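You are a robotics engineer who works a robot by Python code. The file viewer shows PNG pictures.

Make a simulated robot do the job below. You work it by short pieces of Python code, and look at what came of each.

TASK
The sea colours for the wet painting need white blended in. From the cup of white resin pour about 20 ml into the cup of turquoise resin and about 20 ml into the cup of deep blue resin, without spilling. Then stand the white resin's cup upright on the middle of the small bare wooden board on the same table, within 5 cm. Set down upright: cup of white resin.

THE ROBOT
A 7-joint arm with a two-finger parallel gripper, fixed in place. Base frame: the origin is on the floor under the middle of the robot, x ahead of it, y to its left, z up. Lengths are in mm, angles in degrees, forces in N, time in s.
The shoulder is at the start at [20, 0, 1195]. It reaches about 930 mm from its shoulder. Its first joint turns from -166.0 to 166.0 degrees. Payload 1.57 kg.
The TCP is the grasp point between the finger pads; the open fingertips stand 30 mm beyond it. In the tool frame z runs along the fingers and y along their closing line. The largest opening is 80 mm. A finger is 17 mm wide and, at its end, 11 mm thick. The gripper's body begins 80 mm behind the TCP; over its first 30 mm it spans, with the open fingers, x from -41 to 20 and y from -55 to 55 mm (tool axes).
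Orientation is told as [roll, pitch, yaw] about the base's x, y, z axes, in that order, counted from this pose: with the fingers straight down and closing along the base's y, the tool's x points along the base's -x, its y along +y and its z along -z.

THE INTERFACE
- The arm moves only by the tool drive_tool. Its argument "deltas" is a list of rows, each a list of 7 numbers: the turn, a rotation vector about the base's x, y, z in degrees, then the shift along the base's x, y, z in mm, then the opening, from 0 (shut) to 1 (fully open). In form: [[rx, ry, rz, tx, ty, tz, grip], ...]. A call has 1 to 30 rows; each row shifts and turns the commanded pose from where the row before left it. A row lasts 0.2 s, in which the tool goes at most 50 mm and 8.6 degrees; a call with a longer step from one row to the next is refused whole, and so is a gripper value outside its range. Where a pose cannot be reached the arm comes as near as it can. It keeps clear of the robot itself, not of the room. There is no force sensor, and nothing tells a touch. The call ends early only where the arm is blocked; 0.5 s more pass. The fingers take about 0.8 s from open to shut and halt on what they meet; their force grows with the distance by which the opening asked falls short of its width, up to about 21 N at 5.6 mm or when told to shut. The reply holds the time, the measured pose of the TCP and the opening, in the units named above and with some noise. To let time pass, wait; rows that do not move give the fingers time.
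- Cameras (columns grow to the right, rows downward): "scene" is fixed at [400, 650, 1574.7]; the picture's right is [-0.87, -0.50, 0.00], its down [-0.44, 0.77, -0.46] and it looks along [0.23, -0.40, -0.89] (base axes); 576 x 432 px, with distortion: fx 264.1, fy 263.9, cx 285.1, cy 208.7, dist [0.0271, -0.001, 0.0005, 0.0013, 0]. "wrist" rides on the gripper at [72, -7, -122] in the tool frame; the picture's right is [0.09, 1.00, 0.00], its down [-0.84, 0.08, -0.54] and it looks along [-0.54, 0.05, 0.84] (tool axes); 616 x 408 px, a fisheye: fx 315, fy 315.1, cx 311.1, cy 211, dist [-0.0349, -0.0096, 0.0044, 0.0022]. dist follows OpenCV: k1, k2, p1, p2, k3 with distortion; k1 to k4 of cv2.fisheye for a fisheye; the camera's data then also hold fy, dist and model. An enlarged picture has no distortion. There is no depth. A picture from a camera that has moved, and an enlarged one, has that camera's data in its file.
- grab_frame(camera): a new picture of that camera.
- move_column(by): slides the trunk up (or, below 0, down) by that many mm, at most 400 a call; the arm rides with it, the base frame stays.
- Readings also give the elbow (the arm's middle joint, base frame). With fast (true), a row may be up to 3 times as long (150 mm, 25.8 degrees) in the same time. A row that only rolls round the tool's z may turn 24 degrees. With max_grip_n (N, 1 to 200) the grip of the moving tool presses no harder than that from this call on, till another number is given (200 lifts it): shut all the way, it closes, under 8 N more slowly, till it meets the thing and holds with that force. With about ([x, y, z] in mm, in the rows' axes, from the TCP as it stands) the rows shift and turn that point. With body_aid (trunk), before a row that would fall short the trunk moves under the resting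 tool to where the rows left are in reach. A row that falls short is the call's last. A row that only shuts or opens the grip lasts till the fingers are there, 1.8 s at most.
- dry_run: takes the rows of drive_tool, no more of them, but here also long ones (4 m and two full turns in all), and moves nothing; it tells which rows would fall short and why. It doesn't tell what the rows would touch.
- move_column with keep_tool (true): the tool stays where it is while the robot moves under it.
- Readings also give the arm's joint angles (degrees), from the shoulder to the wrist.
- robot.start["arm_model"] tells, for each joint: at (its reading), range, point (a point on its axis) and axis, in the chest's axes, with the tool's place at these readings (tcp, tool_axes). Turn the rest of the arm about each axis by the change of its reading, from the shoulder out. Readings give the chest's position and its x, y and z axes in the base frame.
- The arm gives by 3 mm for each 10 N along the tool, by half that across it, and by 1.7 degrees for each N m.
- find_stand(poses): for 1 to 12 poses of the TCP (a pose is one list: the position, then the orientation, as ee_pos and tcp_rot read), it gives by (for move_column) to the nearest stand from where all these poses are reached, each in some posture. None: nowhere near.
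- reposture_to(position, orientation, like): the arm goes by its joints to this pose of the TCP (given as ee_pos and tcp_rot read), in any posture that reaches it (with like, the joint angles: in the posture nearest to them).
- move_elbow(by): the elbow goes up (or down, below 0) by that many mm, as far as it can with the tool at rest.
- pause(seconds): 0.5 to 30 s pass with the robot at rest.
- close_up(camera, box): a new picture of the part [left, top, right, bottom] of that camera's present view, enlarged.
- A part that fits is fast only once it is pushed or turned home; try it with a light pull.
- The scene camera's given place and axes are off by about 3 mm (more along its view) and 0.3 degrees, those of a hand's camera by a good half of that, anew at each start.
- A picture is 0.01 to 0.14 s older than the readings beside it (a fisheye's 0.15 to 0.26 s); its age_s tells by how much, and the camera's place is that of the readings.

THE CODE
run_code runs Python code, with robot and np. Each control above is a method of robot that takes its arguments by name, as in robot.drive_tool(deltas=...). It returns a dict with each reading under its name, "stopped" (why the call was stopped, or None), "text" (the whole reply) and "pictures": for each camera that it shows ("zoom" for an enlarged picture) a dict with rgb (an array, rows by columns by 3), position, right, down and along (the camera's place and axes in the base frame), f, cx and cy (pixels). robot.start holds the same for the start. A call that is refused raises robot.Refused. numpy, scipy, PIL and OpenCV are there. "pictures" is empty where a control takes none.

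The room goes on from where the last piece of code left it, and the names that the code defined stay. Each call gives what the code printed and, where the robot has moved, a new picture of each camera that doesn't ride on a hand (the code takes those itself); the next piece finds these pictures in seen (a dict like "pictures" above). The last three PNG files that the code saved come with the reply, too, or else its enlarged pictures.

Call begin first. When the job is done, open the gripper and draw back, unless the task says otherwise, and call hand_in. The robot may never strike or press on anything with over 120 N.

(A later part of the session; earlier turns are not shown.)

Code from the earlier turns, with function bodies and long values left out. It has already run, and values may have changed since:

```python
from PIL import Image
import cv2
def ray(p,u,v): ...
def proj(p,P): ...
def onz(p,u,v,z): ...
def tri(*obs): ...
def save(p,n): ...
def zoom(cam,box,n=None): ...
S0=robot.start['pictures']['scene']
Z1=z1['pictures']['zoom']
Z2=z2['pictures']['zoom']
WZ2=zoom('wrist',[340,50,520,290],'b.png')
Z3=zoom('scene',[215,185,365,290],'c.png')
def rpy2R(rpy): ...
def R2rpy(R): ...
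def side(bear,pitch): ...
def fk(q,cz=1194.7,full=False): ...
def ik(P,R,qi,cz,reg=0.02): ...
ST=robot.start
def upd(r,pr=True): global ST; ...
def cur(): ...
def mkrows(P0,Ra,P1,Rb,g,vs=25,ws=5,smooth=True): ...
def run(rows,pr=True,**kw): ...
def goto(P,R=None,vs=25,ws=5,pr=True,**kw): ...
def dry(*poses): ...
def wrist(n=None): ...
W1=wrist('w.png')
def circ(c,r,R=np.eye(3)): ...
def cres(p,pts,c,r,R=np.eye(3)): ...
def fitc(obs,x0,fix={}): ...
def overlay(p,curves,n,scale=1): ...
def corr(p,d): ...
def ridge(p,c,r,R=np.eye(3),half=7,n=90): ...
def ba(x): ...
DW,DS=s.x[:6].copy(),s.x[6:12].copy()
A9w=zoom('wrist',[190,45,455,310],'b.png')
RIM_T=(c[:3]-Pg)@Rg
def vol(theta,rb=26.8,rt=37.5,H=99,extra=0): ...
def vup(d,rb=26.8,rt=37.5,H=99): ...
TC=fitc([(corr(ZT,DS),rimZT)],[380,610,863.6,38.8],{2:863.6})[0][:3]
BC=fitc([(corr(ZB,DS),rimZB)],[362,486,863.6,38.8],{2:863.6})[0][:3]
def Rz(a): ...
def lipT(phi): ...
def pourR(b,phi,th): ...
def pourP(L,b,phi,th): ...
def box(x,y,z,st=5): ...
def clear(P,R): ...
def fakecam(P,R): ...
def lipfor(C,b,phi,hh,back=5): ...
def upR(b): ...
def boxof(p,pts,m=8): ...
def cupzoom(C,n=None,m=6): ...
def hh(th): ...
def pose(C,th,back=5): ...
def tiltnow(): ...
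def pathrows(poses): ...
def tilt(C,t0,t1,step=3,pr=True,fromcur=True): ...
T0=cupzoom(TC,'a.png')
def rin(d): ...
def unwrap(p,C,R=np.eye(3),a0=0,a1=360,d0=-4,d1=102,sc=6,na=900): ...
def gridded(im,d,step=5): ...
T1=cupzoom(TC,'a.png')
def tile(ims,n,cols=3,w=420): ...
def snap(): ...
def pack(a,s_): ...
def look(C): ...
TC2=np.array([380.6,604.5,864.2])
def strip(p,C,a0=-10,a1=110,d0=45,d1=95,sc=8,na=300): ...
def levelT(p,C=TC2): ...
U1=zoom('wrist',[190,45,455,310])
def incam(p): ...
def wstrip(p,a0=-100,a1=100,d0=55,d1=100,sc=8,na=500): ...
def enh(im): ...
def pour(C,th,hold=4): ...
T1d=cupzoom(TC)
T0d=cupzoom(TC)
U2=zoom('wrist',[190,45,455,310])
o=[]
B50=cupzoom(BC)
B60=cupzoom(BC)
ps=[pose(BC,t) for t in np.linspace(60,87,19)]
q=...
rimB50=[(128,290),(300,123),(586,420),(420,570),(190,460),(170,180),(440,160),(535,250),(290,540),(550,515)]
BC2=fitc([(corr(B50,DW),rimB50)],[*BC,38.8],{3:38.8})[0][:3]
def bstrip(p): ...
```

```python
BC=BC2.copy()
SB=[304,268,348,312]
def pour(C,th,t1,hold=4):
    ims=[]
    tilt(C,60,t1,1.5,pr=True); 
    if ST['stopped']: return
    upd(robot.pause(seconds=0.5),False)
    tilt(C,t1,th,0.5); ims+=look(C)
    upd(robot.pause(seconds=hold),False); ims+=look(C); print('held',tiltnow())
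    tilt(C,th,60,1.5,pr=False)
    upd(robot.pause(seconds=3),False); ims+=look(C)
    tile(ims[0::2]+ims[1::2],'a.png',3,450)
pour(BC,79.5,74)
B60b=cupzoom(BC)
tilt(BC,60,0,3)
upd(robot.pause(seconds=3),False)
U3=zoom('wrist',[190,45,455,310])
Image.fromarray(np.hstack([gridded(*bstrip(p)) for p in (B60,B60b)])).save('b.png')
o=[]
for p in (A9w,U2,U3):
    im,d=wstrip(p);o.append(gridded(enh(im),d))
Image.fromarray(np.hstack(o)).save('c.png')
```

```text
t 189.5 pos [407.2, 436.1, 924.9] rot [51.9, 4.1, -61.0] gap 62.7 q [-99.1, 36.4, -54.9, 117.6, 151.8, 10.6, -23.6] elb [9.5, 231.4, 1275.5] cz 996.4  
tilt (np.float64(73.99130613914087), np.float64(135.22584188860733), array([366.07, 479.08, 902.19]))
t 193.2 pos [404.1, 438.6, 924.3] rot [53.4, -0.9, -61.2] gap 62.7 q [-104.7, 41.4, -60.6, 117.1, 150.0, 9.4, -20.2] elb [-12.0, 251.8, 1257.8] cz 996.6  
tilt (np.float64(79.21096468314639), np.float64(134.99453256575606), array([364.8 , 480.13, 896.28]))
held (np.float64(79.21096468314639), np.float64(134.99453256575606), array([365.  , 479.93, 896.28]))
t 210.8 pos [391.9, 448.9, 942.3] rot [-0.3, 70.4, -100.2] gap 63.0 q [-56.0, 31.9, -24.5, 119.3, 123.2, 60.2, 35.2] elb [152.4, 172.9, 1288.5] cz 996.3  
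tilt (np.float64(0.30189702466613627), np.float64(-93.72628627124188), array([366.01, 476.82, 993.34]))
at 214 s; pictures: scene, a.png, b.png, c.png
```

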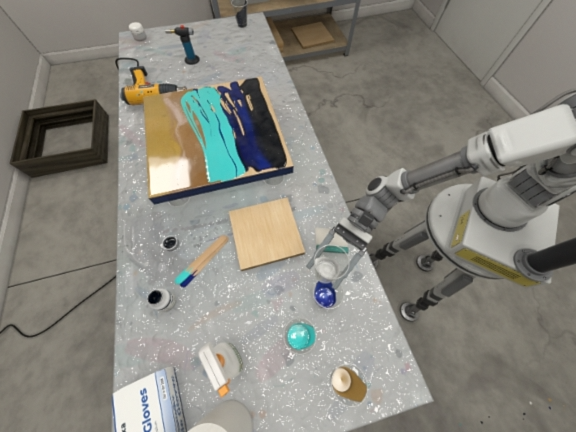

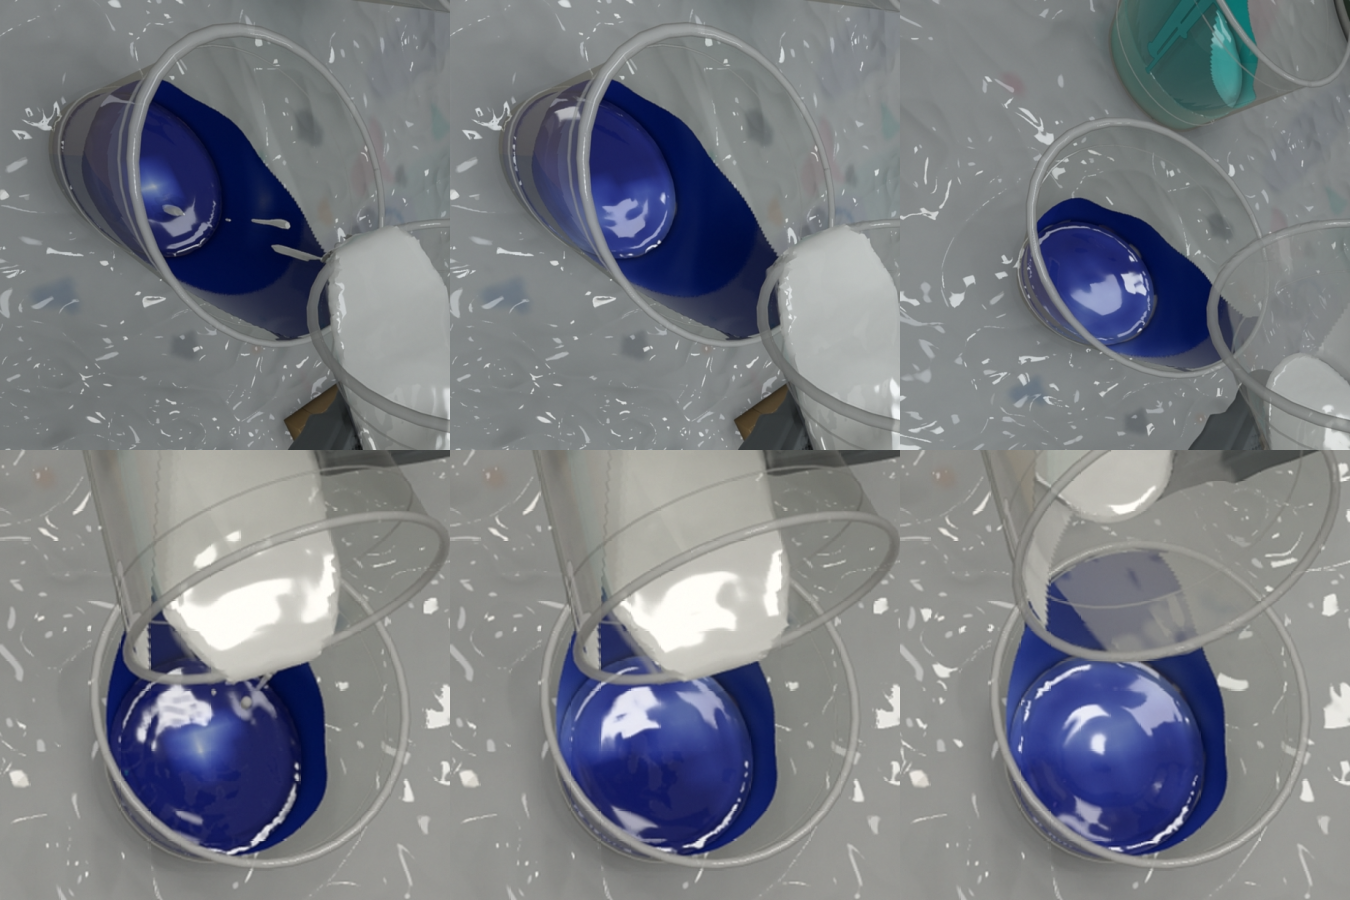

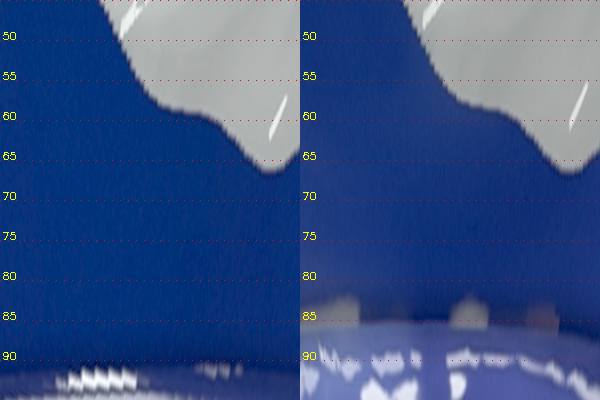

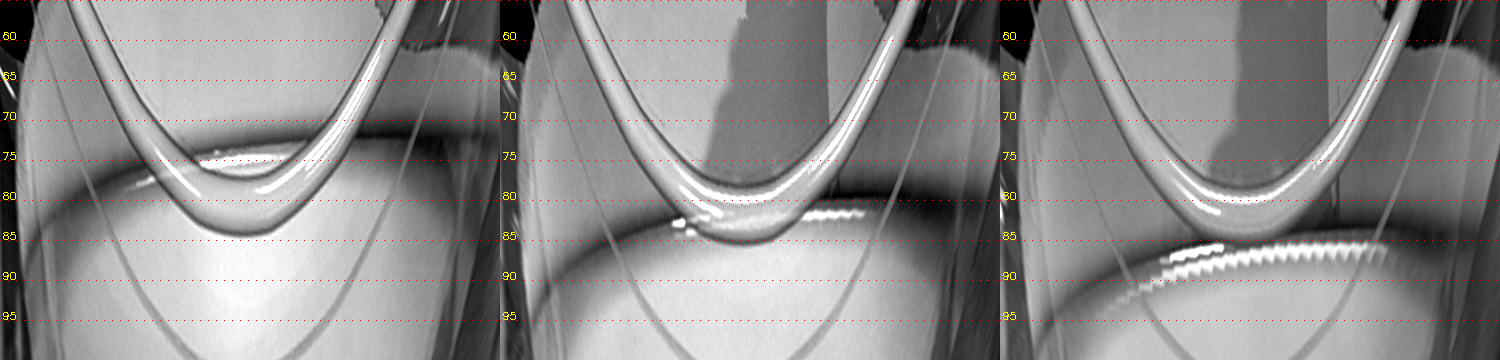

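```python
tilt(BC,0,60,3)
pour(BC,82.1,77)
B60c=cupzoom(BC)
tilt(BC,60,0,3)
upd(robot.pause(seconds=3),False)
U4=zoom('wrist',[190,45,455,310])
Image.fromarray(np.hstack([gridded(*bstrip(p)) for p in (B60,B60b,B60c)])).save('b.png')
o=[]
for p in (A9w,U2,U4):
    im,d=wstrip(p);o.append(gridded(enh(im),d))
Image.fromarray(np.hstack(o)).save('c.png')
def wlevel(p):
    im,d=wstrip(p);g=im.astype(np.float32).mean(2);out=[]
    for c0,c1 in ((100,125),(350,385)):
        pr=cv2.GaussianBlur(g[:,c0:c1].mean(1)[:,None],(0,0),2)[:,0];m=(d>68)&(d<97);out.append(d[m][np.argmin(pr[m])])
    return np.array(out)
for p in (A9w,U1,U2,U3,U4): print(wlevel(p))
```

```text
t 218.3 pos [408.8, 433.4, 921.9] rot [48.1, 17.2, -62.0] gap 63.0 q [-89.5, 31.8, -48.0, 118.8, 137.1, 17.9, -5.8] elb [46.1, 207.9, 1290.3] cz 996.3  
tilt (np.float64(60.37275814960291), np.float64(134.99954137226078), array([365.32, 479.22, 913.84]))
t 221.2 pos [407.3, 437.7, 924.7] rot [52.9, 1.8, -61.3] gap 63.0 q [-103.6, 41.1, -60.8, 117.3, 143.1, 11.7, -12.2] elb [-13.5, 248.4, 1254.2] cz 996.3  
tilt (np.float64(76.4788028785696), np.float64(134.95756074886822), array([367.26, 480.29, 899.44]))
t 226.0 pos [403.8, 438.1, 924.0] rot [54.1, -3.5, -61.3] gap 62.6 q [-105.3, 41.8, -60.6, 117.0, 159.4, 8.1, -30.9] elb [-19.0, 251.0, 1253.2] cz 996.8  
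tilt (np.float64(81.90286068054412), np.float64(134.91246743033486), array([365.51, 478.69, 893.32]))
held (np.float64(81.83473239518428), np.float64(135.03617095822074), array([365.45, 478.69, 893.39]))
t 246.4 pos [393.2, 450.9, 942.0] rot [-0.4, 70.4, -100.4] gap 62.7 q [-52.3, 31.5, -19.8, 118.9, 123.1, 58.2, 33.8] elb [160.3, 163.9, 1284.3] cz 996.5  
tilt (np.float64(0.307517887180999), np.float64(-87.61032250644182), array([367.39, 478.86, 993.06]))
[77.12 71.88]
[80.25 74.75]
[84.75 79.25]
[89.12 83.  ]
[93.38 87.38]
at 251 s; pictures: scene, a.png, b.png, c.png
```

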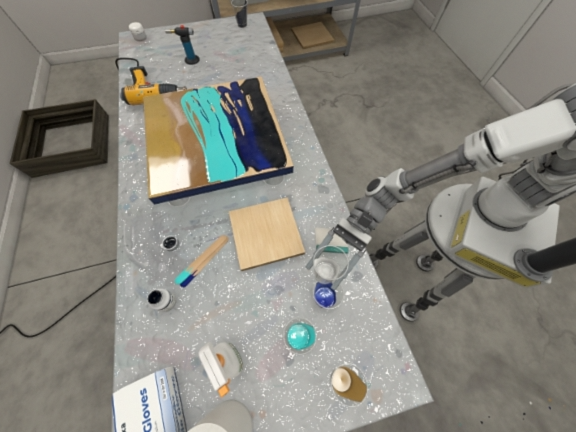

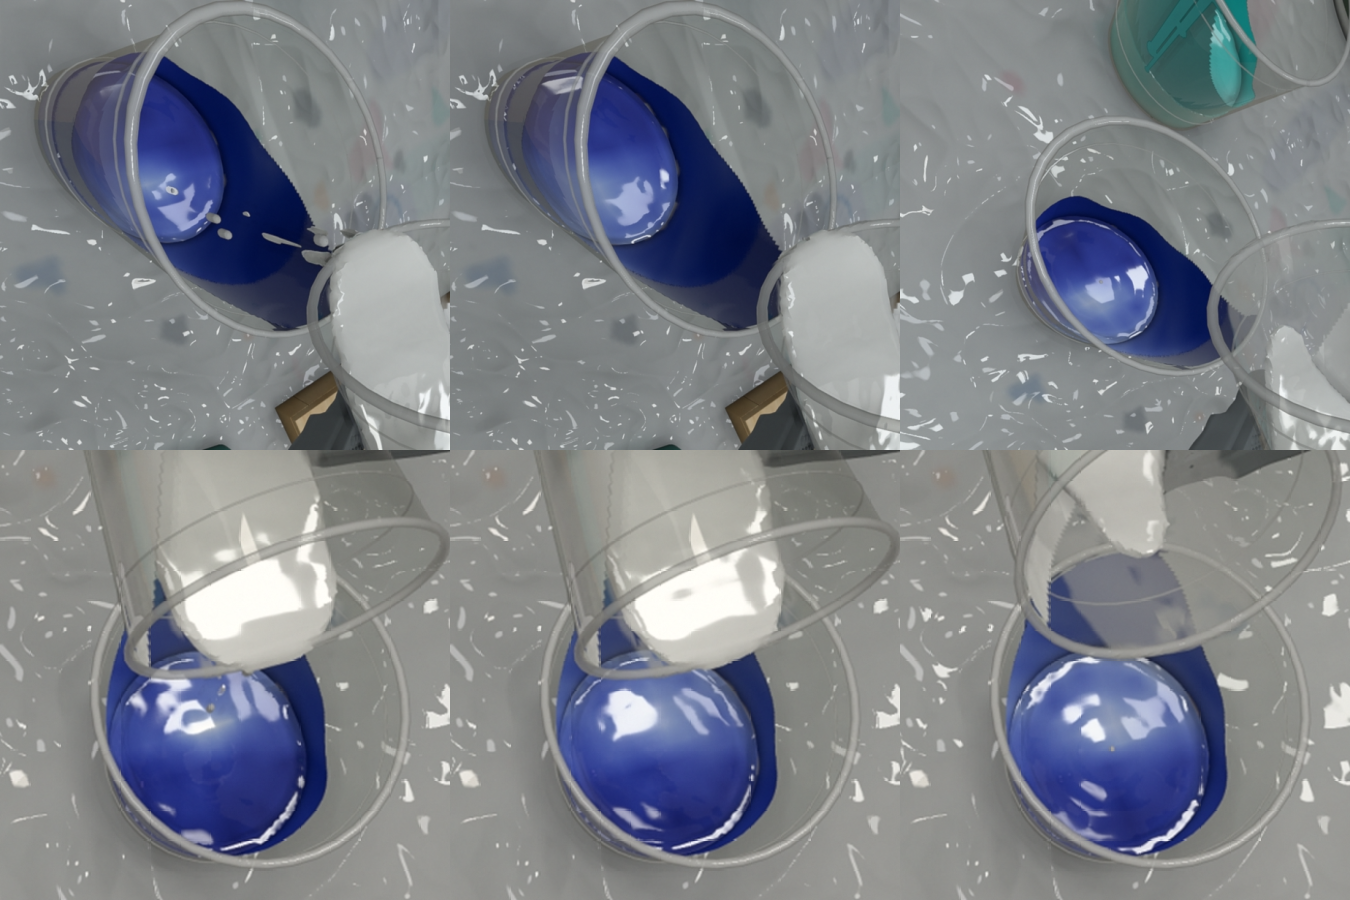

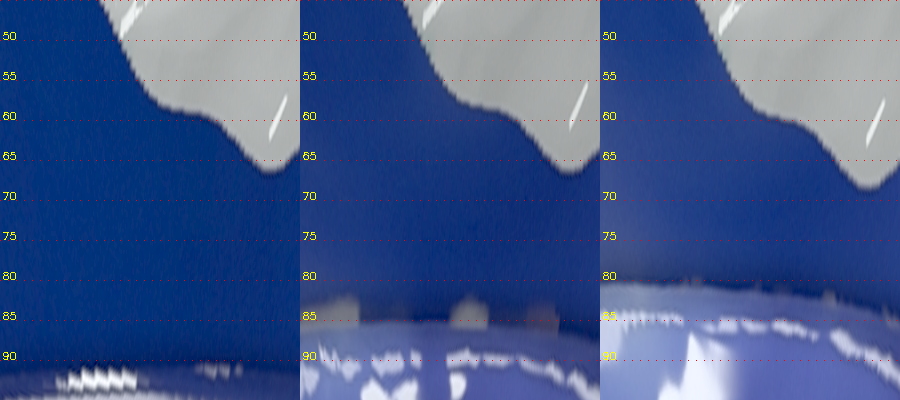

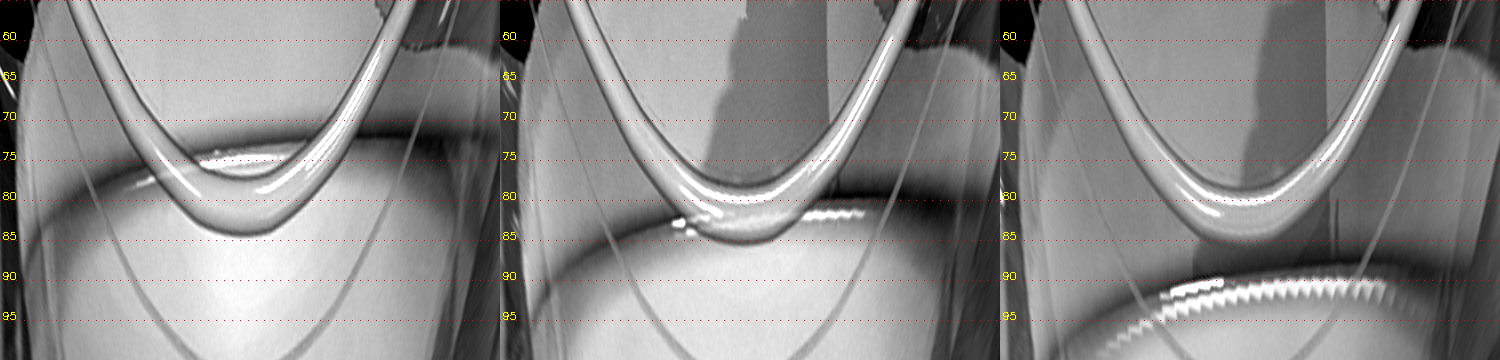

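```python
Z3c=corr(Z3,DS);W1c=corr(W1,DW);WZ2c=corr(WZ2,DW)
print(tri((Z3c,346,275),(WZ2c,298,283),(W1c,316,222)),tri((Z3c,99,341),(WZ2c,391,444),(W1c,402,92)),tri((Z3c,53,116),(W1c,512,183)))
cs=np.array([onz(Z3c,*uv,780) for uv in [(346,275),(278,64),(53,116),(99,341)]]);print(cs,cs.mean(0))
BD=cs.mean(0)
Pv=np.array([540,330,915.]);Rv=upR(52)
dry(([440,400,940],upR(70)),(Pv,Rv),(np.r_[BD[:2],880],Rv),(np.r_[BD[:2],828],Rv))
goto([450,390,940],upR(68),vs=15,ws=3)
goto(Pv,Rv,vs=15,ws=3)
upd(robot.pause(seconds=1))
Wb=wrist('w.png')
Zs=zoom('scene',[255,255,365,375],'b.png')
```

```text
(array([472.26, 388.3 , 782.82]), [1.1, 0.8, 0.4]) (array([614.48, 530.14, 781.36]), [1.0, 2.0, 1.1]) (array([759.69, 386.59, 777.93]), [0.8, 0.8])
[[471.37 387.45 780.  ]
 [615.2  243.84 780.  ]
 [759.36 386.6  780.  ]
 [613.97 530.51 780.  ]] [614.98 387.1  780.  ]
every row is in reach
t 256.8 pos [448.6, 390.1, 940.5] rot [-0.6, 69.9, -112.5] gap 62.7 q [-47.9, 30.4, -22.4, 121.7, 128.2, 56.5, 32.6] elb [169.6, 148.2, 1293.3] cz 996.5  
t 260.0 pos [542.9, 329.5, 914.6] rot [-0.4, 70.2, -128.2] gap 62.7 q [-43.2, 37.2, -25.1, 116.9, 139.2, 54.8, 32.0] elb [206.1, 154.8, 1265.0] cz 996.2  
t 261.4 pos [542.6, 329.8, 914.8] rot [-0.3, 70.1, -128.3] gap 62.7 q [-43.2, 37.2, -25.1, 116.9, 139.2, 54.8, 32.0] elb [206.0, 153.5, 1262.9] cz 996.2
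at 263 s; pictures: scene, w.png, b.png
```

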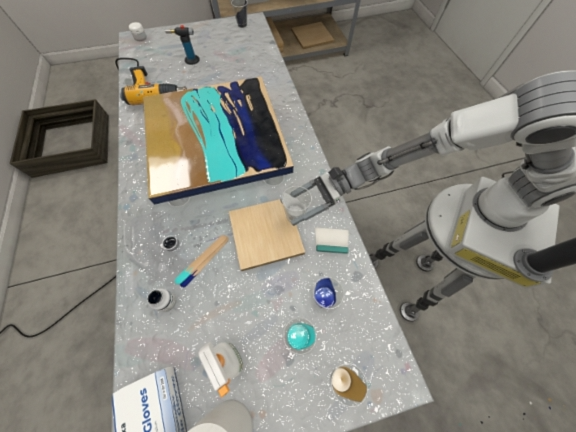

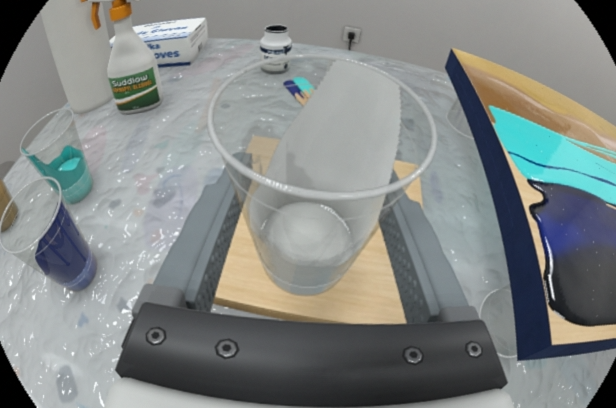

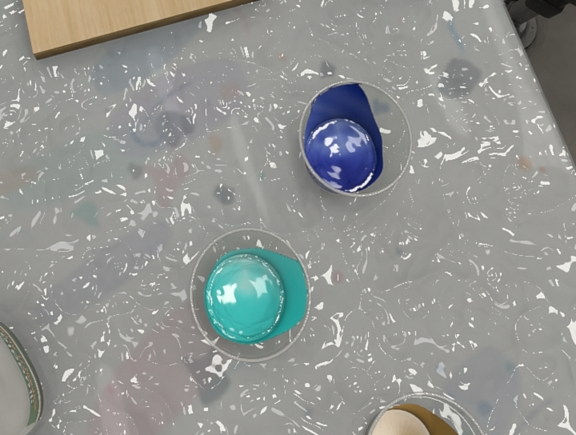

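```python
Wbc=corr(Wb,DW);S0c=corr(S0,DS)
print('painting',tri((S0c,293,166),(Wbc,550,347)),tri((S0c,149,197),(Wbc,452,49)))
Bz=zoom('wrist',[195,255,275,335],'a.png')
Bs=zoom('scene',[230,235,312,280],'b.png')
# thickness from the first wrist view
a=onz(WZ2c,298,283,781);
for t in (12,15,18,20): print(t,proj(WZ2c,a-[0,0,t]),proj(WZ2c,onz(WZ2c,90,416,781)-[0,0,t]),proj(Z3c,onz(Z3c,99,341,781)-[0,0,t]))
tile([cv2.resize(WZ2['rgb'][260:310,265:315],None,fx=10,fy=10,interpolation=cv2.INTER_CUBIC),cv2.resize(Z3['rgb'][320:370,80:130],None,fx=10,fy=10,interpolation=cv2.INTER_CUBIC)],'c.png',2,500)
```

```text
painting (array([633.73, 176.07, 866.42]), [1.1, 1.1]) (array([953.19, 498.08, 870.06]), [2.0, 2.0])
12 [[292.01 277.98]] [[ 88.51 409.17]] [[101.17 344.93]]
15 [[290.53 276.77]] [[ 88.14 407.51]] [[101.7 345.9]]
18 [[289.08 275.56]] [[ 87.76 405.86]] [[102.23 346.86]]
20 [[288.11 274.76]] [[ 87.51 404.78]] [[102.58 347.49]]
at 267 s; pictures: a.png, b.png, c.png
```

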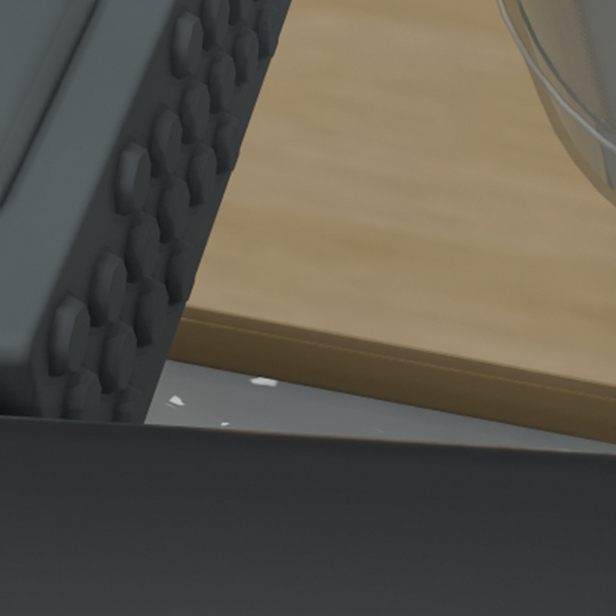

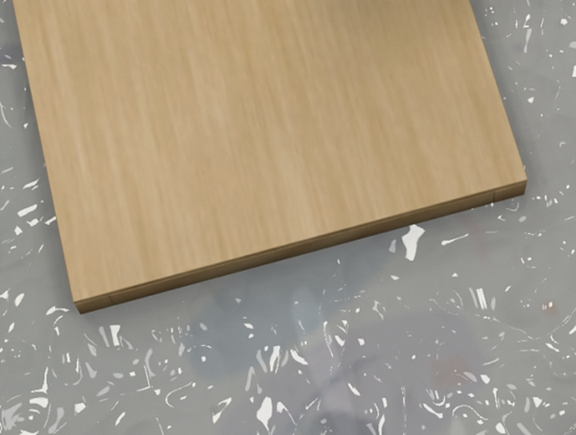

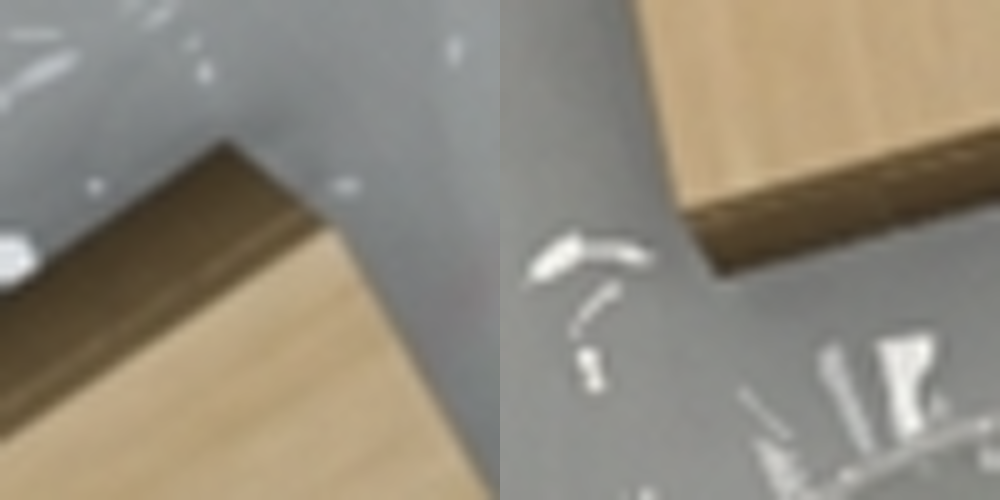

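```python
Rv=upR(52)
off=Rv@RIM_T
tgt=np.r_[BD[:2]-off[:2],833.2]
goto(tgt+[0,0,50],Rv,vs=14,ws=3)
goto(tgt+[0,0,7],Rv,vs=8,ws=3)
upd(robot.pause(seconds=0.8)); print(tiltnow()[:2])
Wb2=wrist('w.png')
D0=zoom('wrist',[190,45,455,310],'a.png')
```

```text
t 273.2 pos [610.6, 386.9, 883.5] rot [-0.4, 70.1, -128.3] gap 62.7 q [-41.8, 49.4, -22.5, 97.6, 139.8, 48.9, 38.1] elb [249.3, 185.9, 1207.8] cz 996.8  
t 275.8 pos [615.1, 386.6, 841.1] rot [-0.4, 70.1, -128.3] gap 62.7 q [-40.8, 54.9, -21.4, 95.7, 143.2, 51.4, 34.9] elb [266.5, 193.0, 1177.2] cz 996.8  
t 277.0 pos [615.1, 386.5, 841.1] rot [-0.3, 70.2, -128.2] gap 62.7 q [-40.8, 54.9, -21.4, 95.7, 143.2, 51.4, 34.9] elb [266.5, 193.0, 1177.2] cz 996.8  
(np.float64(0.10560774087639906), np.float64(-109.39759007105003))
at 279 s; pictures: scene, w.png, a.png
```

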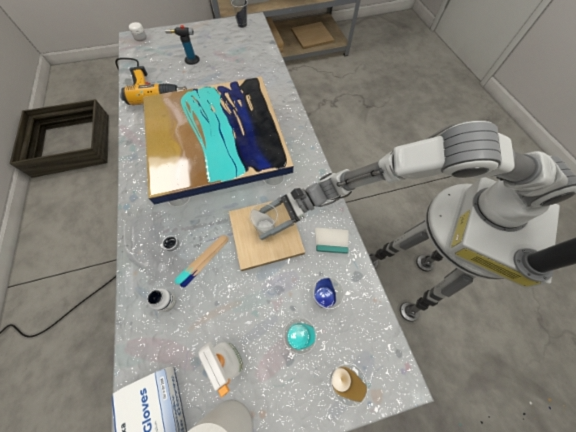

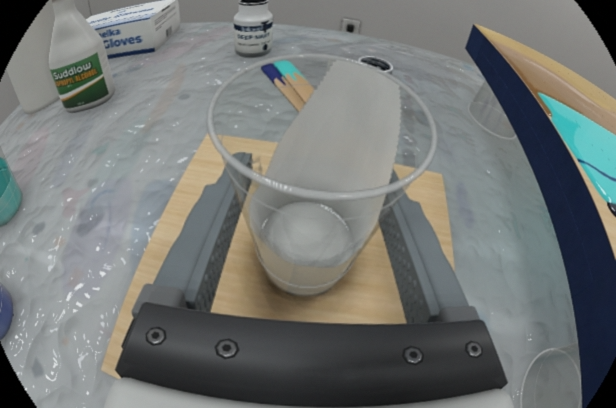

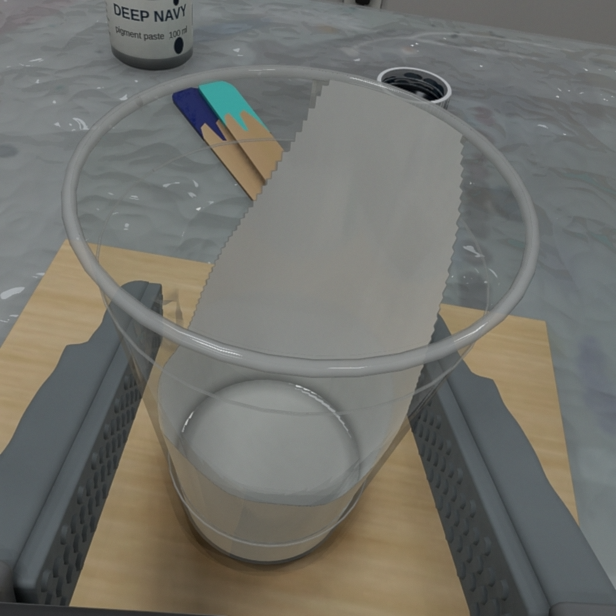

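```python
def rimy(p):
    g=p['rgb'].astype(np.float32).mean(2)[345:395,300:360].mean(1)
    gr=np.gradient(cv2.GaussianBlur(g[:,None],(0,0),1)[:,0]);i=np.argmin(gr[20:40])+20
    a,b_,c=gr[i-1:i+2];return round(345+i+0.5*(a-c)/(a-2*b_+c),2)
print(rimy(D0))
ims=[D0['rgb']]
for dz in (-4,-2.5,-1.5):
    run([[0,0,0,0,0,dz/2,0]]*2); upd(robot.pause(seconds=0.5),False)
    D=zoom('wrist',[190,45,455,310]);print(ST['ee_pos'],rimy(D));ims.append(D['rgb'])
tile([i[400:616,130:430] for i in ims],'a.png',2,600)
```

```text
374.22
t 282.8 pos [614.0, 387.5, 835.7] rot [-0.4, 70.3, -128.1] gap 62.7 q [-40.7, 55.5, -21.3, 95.5, 143.5, 51.6, 34.5] elb [267.7, 194.5, 1172.2] cz 996.8  
[614.1, 387.5, 836.2] 374.16
t 285.7 pos [613.5, 387.5, 834.7] rot [-0.3, 70.3, -128.2] gap 62.7 q [-40.7, 55.7, -21.2, 95.6, 143.7, 51.8, 34.3] elb [262.7, 195.5, 1172.3] cz 996.9  
[613.6, 387.6, 834.6] 373.14
t 288.3 pos [613.6, 387.7, 834.6] rot [-0.3, 70.2, -128.2] gap 62.7 q [-40.7, 55.7, -21.2, 95.5, 143.7, 51.8, 34.4] elb [262.7, 195.5, 1172.3] cz 996.8  
[613.5, 387.7, 834.4] 369.08
at 290 s; pictures: scene, a.png
```

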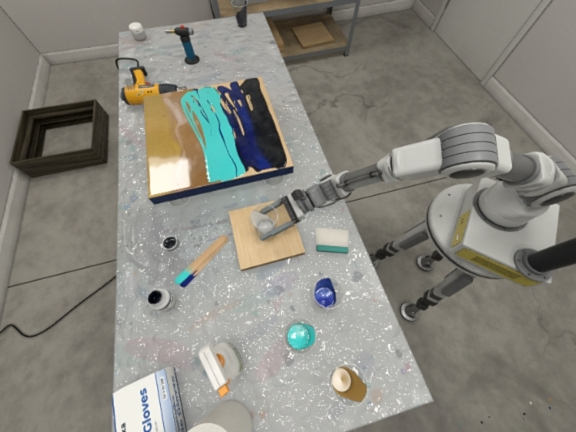

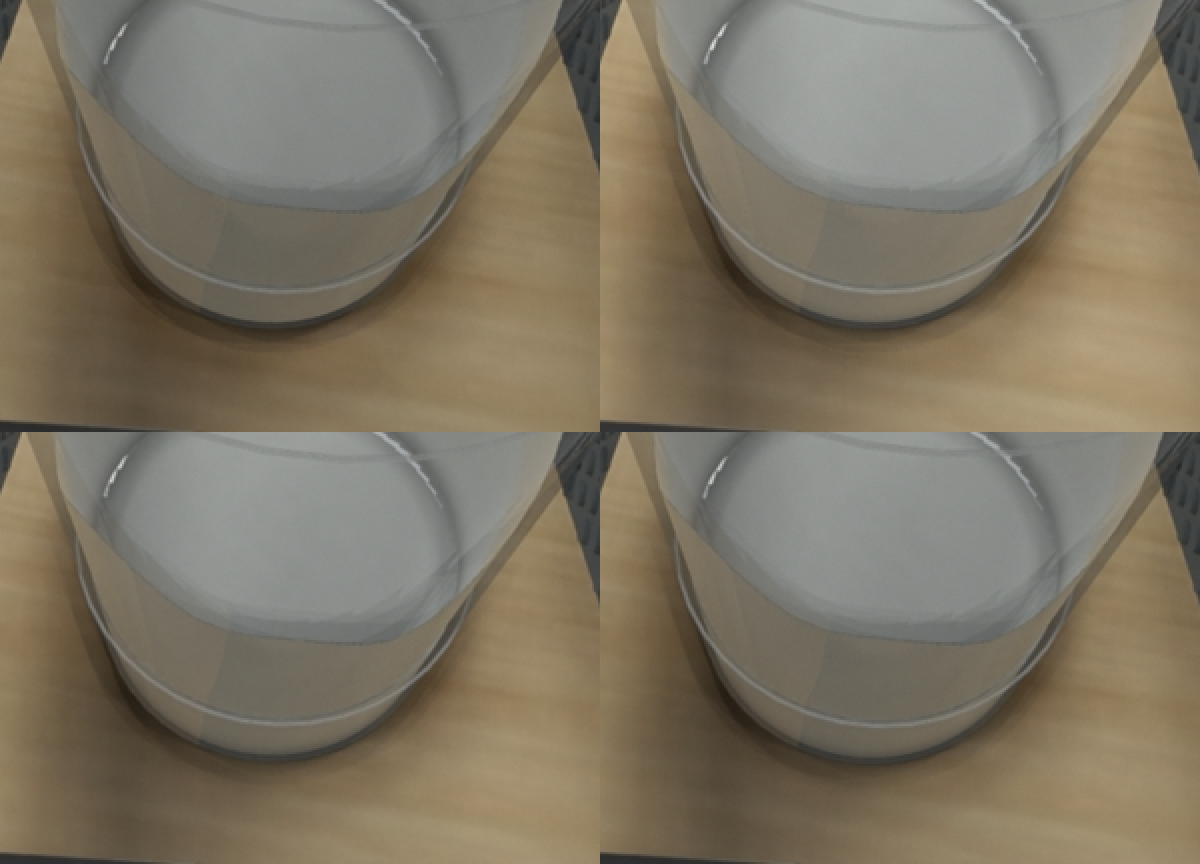

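```python
GRIP=1.0
run([[0,0,0,0,0,0,g] for g in (0.84,0.88,0.92,0.96,1.0,1.0)])
upd(robot.pause(seconds=0.7))
Wb3=wrist('w.png')
Zs=zoom('scene',[220,180,320,275],'b.png')
```

```text
t 294.9 pos [613.3, 387.5, 832.6] rot [-0.3, 70.2, -128.1] gap 79.7 q [-40.6, 55.9, -21.2, 95.6, 143.9, 52.0, 34.1] elb [268.0, 195.5, 1174.1] cz 996.8  
t 296.1 pos [613.3, 387.5, 832.5] rot [-0.3, 70.2, -128.2] gap 79.7 q [-40.6, 55.9, -21.2, 95.6, 143.9, 52.0, 34.1] elb [268.0, 195.5, 1174.1] cz 996.8
at 298 s; pictures: scene, w.png, b.png
```

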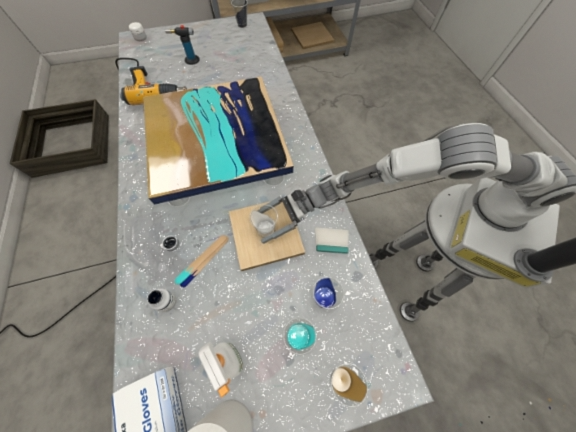

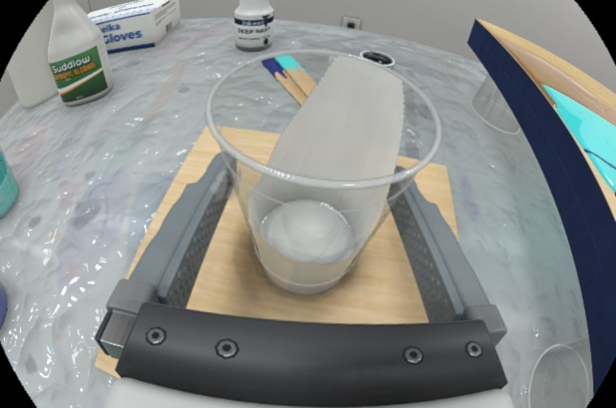

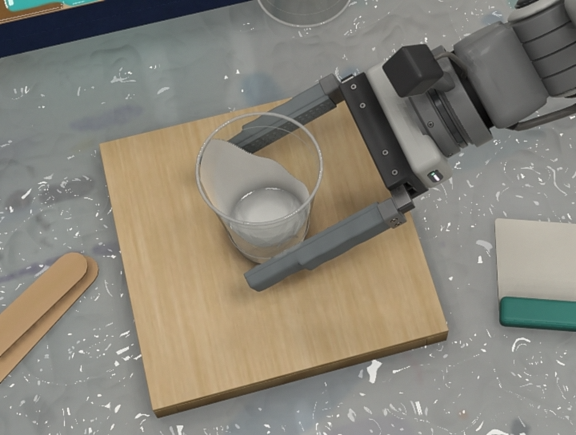

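```python
P,R=cur();dv=np.array([np.cos(np.radians(52)),np.sin(np.radians(52)),0])
dry((P-90*dv+[0,0,12],R),(P-100*dv+[0,0,160],R))
goto(P-90*dv+[0,0,12],R,vs=7)
upd(robot.pause(seconds=0.4),False)
F1=zoom('wrist',[220,0,420,220])
goto(P-105*dv+[0,0,170],R,vs=18)
upd(robot.pause(seconds=1))
Wf=wrist('w.png')
Zf=zoom('scene',[220,180,320,275],'a.png')
Z1f=zoom('scene',[215,250,375,370])
Z2f=zoom('scene',[100,170,440,432])
tile([Z1['rgb'],Z1f['rgb'],Z2['rgb'],Z2f['rgb']],'b.png',2,576)
```

```text
every row is in reach
t 305.8 pos [559.6, 315.8, 843.1] rot [-0.2, 70.2, -128.1] gap 79.7 q [-39.5, 48.6, -24.0, 113.3, 142.6, 62.6, 28.4] elb [255.0, 172.0, 1209.3] cz 996.5  
Traceback (most recent call last):
  File "code44", line 5, in <module>
    upd(robot.pause(seconds=0.4),False)
        ~~~~~~~~~~~^^^^^^^^^^^^^
Refused: 0.4 is not a number from 0.5 to 30
at 307 s; pictures: scene
```

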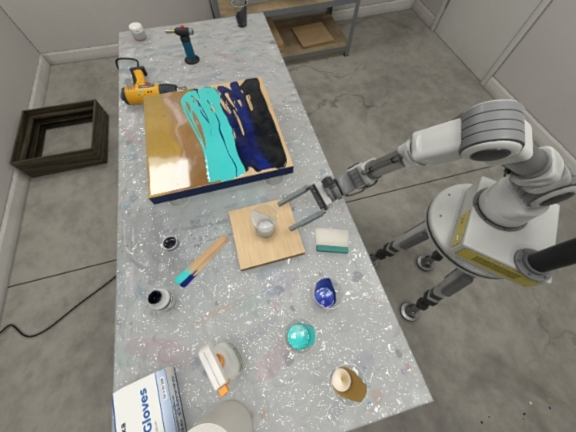

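```python
F1=zoom('wrist',[220,0,420,220])
goto(P-115*dv+[0,0,170],R,vs=18)
upd(robot.pause(seconds=1))
Wf=wrist('w.png')
Zf=zoom('scene',[220,180,320,275])
tile([Zf['rgb'],F1['rgb']],'a.png',2,576)
Z1f=zoom('scene',[215,250,375,370])
Z2f=zoom('scene',[100,170,440,432])
tile([Z1['rgb'],Z1f['rgb'],Z2['rgb'],Z2f['rgb']],'b.png',2,576)
```

```text
t 313.5 pos [542.8, 297.8, 1004.3] rot [-0.2, 70.2, -128.1] gap 79.7 q [-42.1, 24.6, -28.5, 117.5, 125.1, 48.6, 42.6] elb [160.4, 106.5, 1312.4] cz 996.2  
t 314.9 pos [542.7, 297.9, 1004.0] rot [-0.3, 70.2, -128.1] gap 79.7 q [-42.1, 24.6, -28.4, 117.5, 125.2, 48.6, 42.6] elb [160.4, 106.5, 1312.4] cz 996.2
at 318 s; pictures: scene, w.png, a.png, b.png
```

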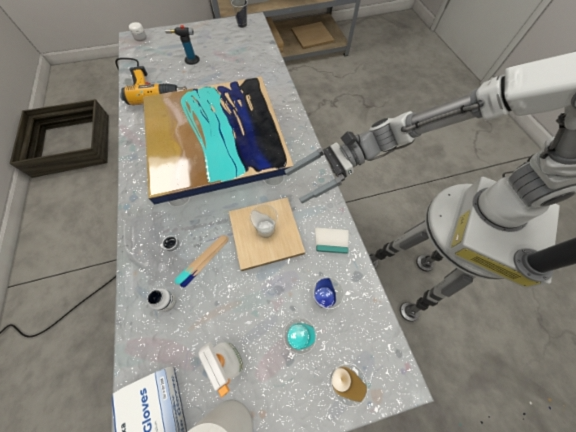

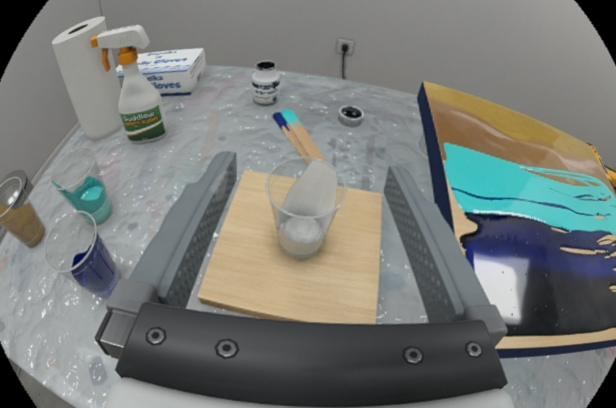

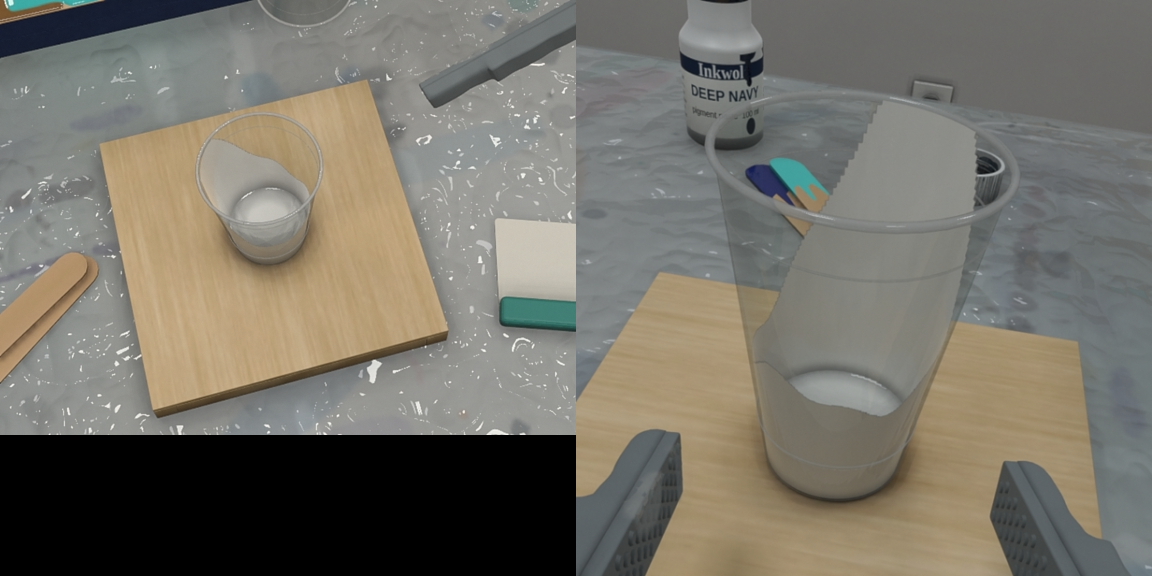

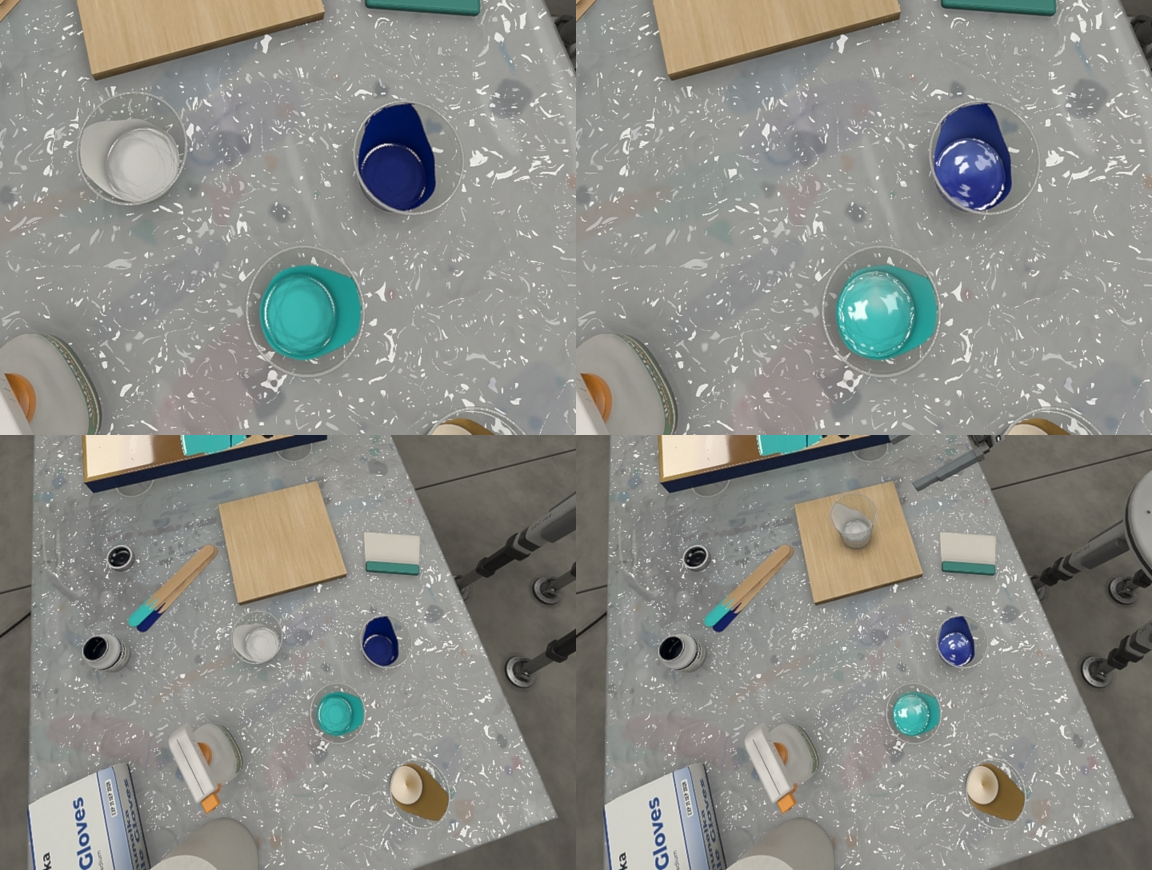

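Request:
hand_in()

```text
Handed in.
```

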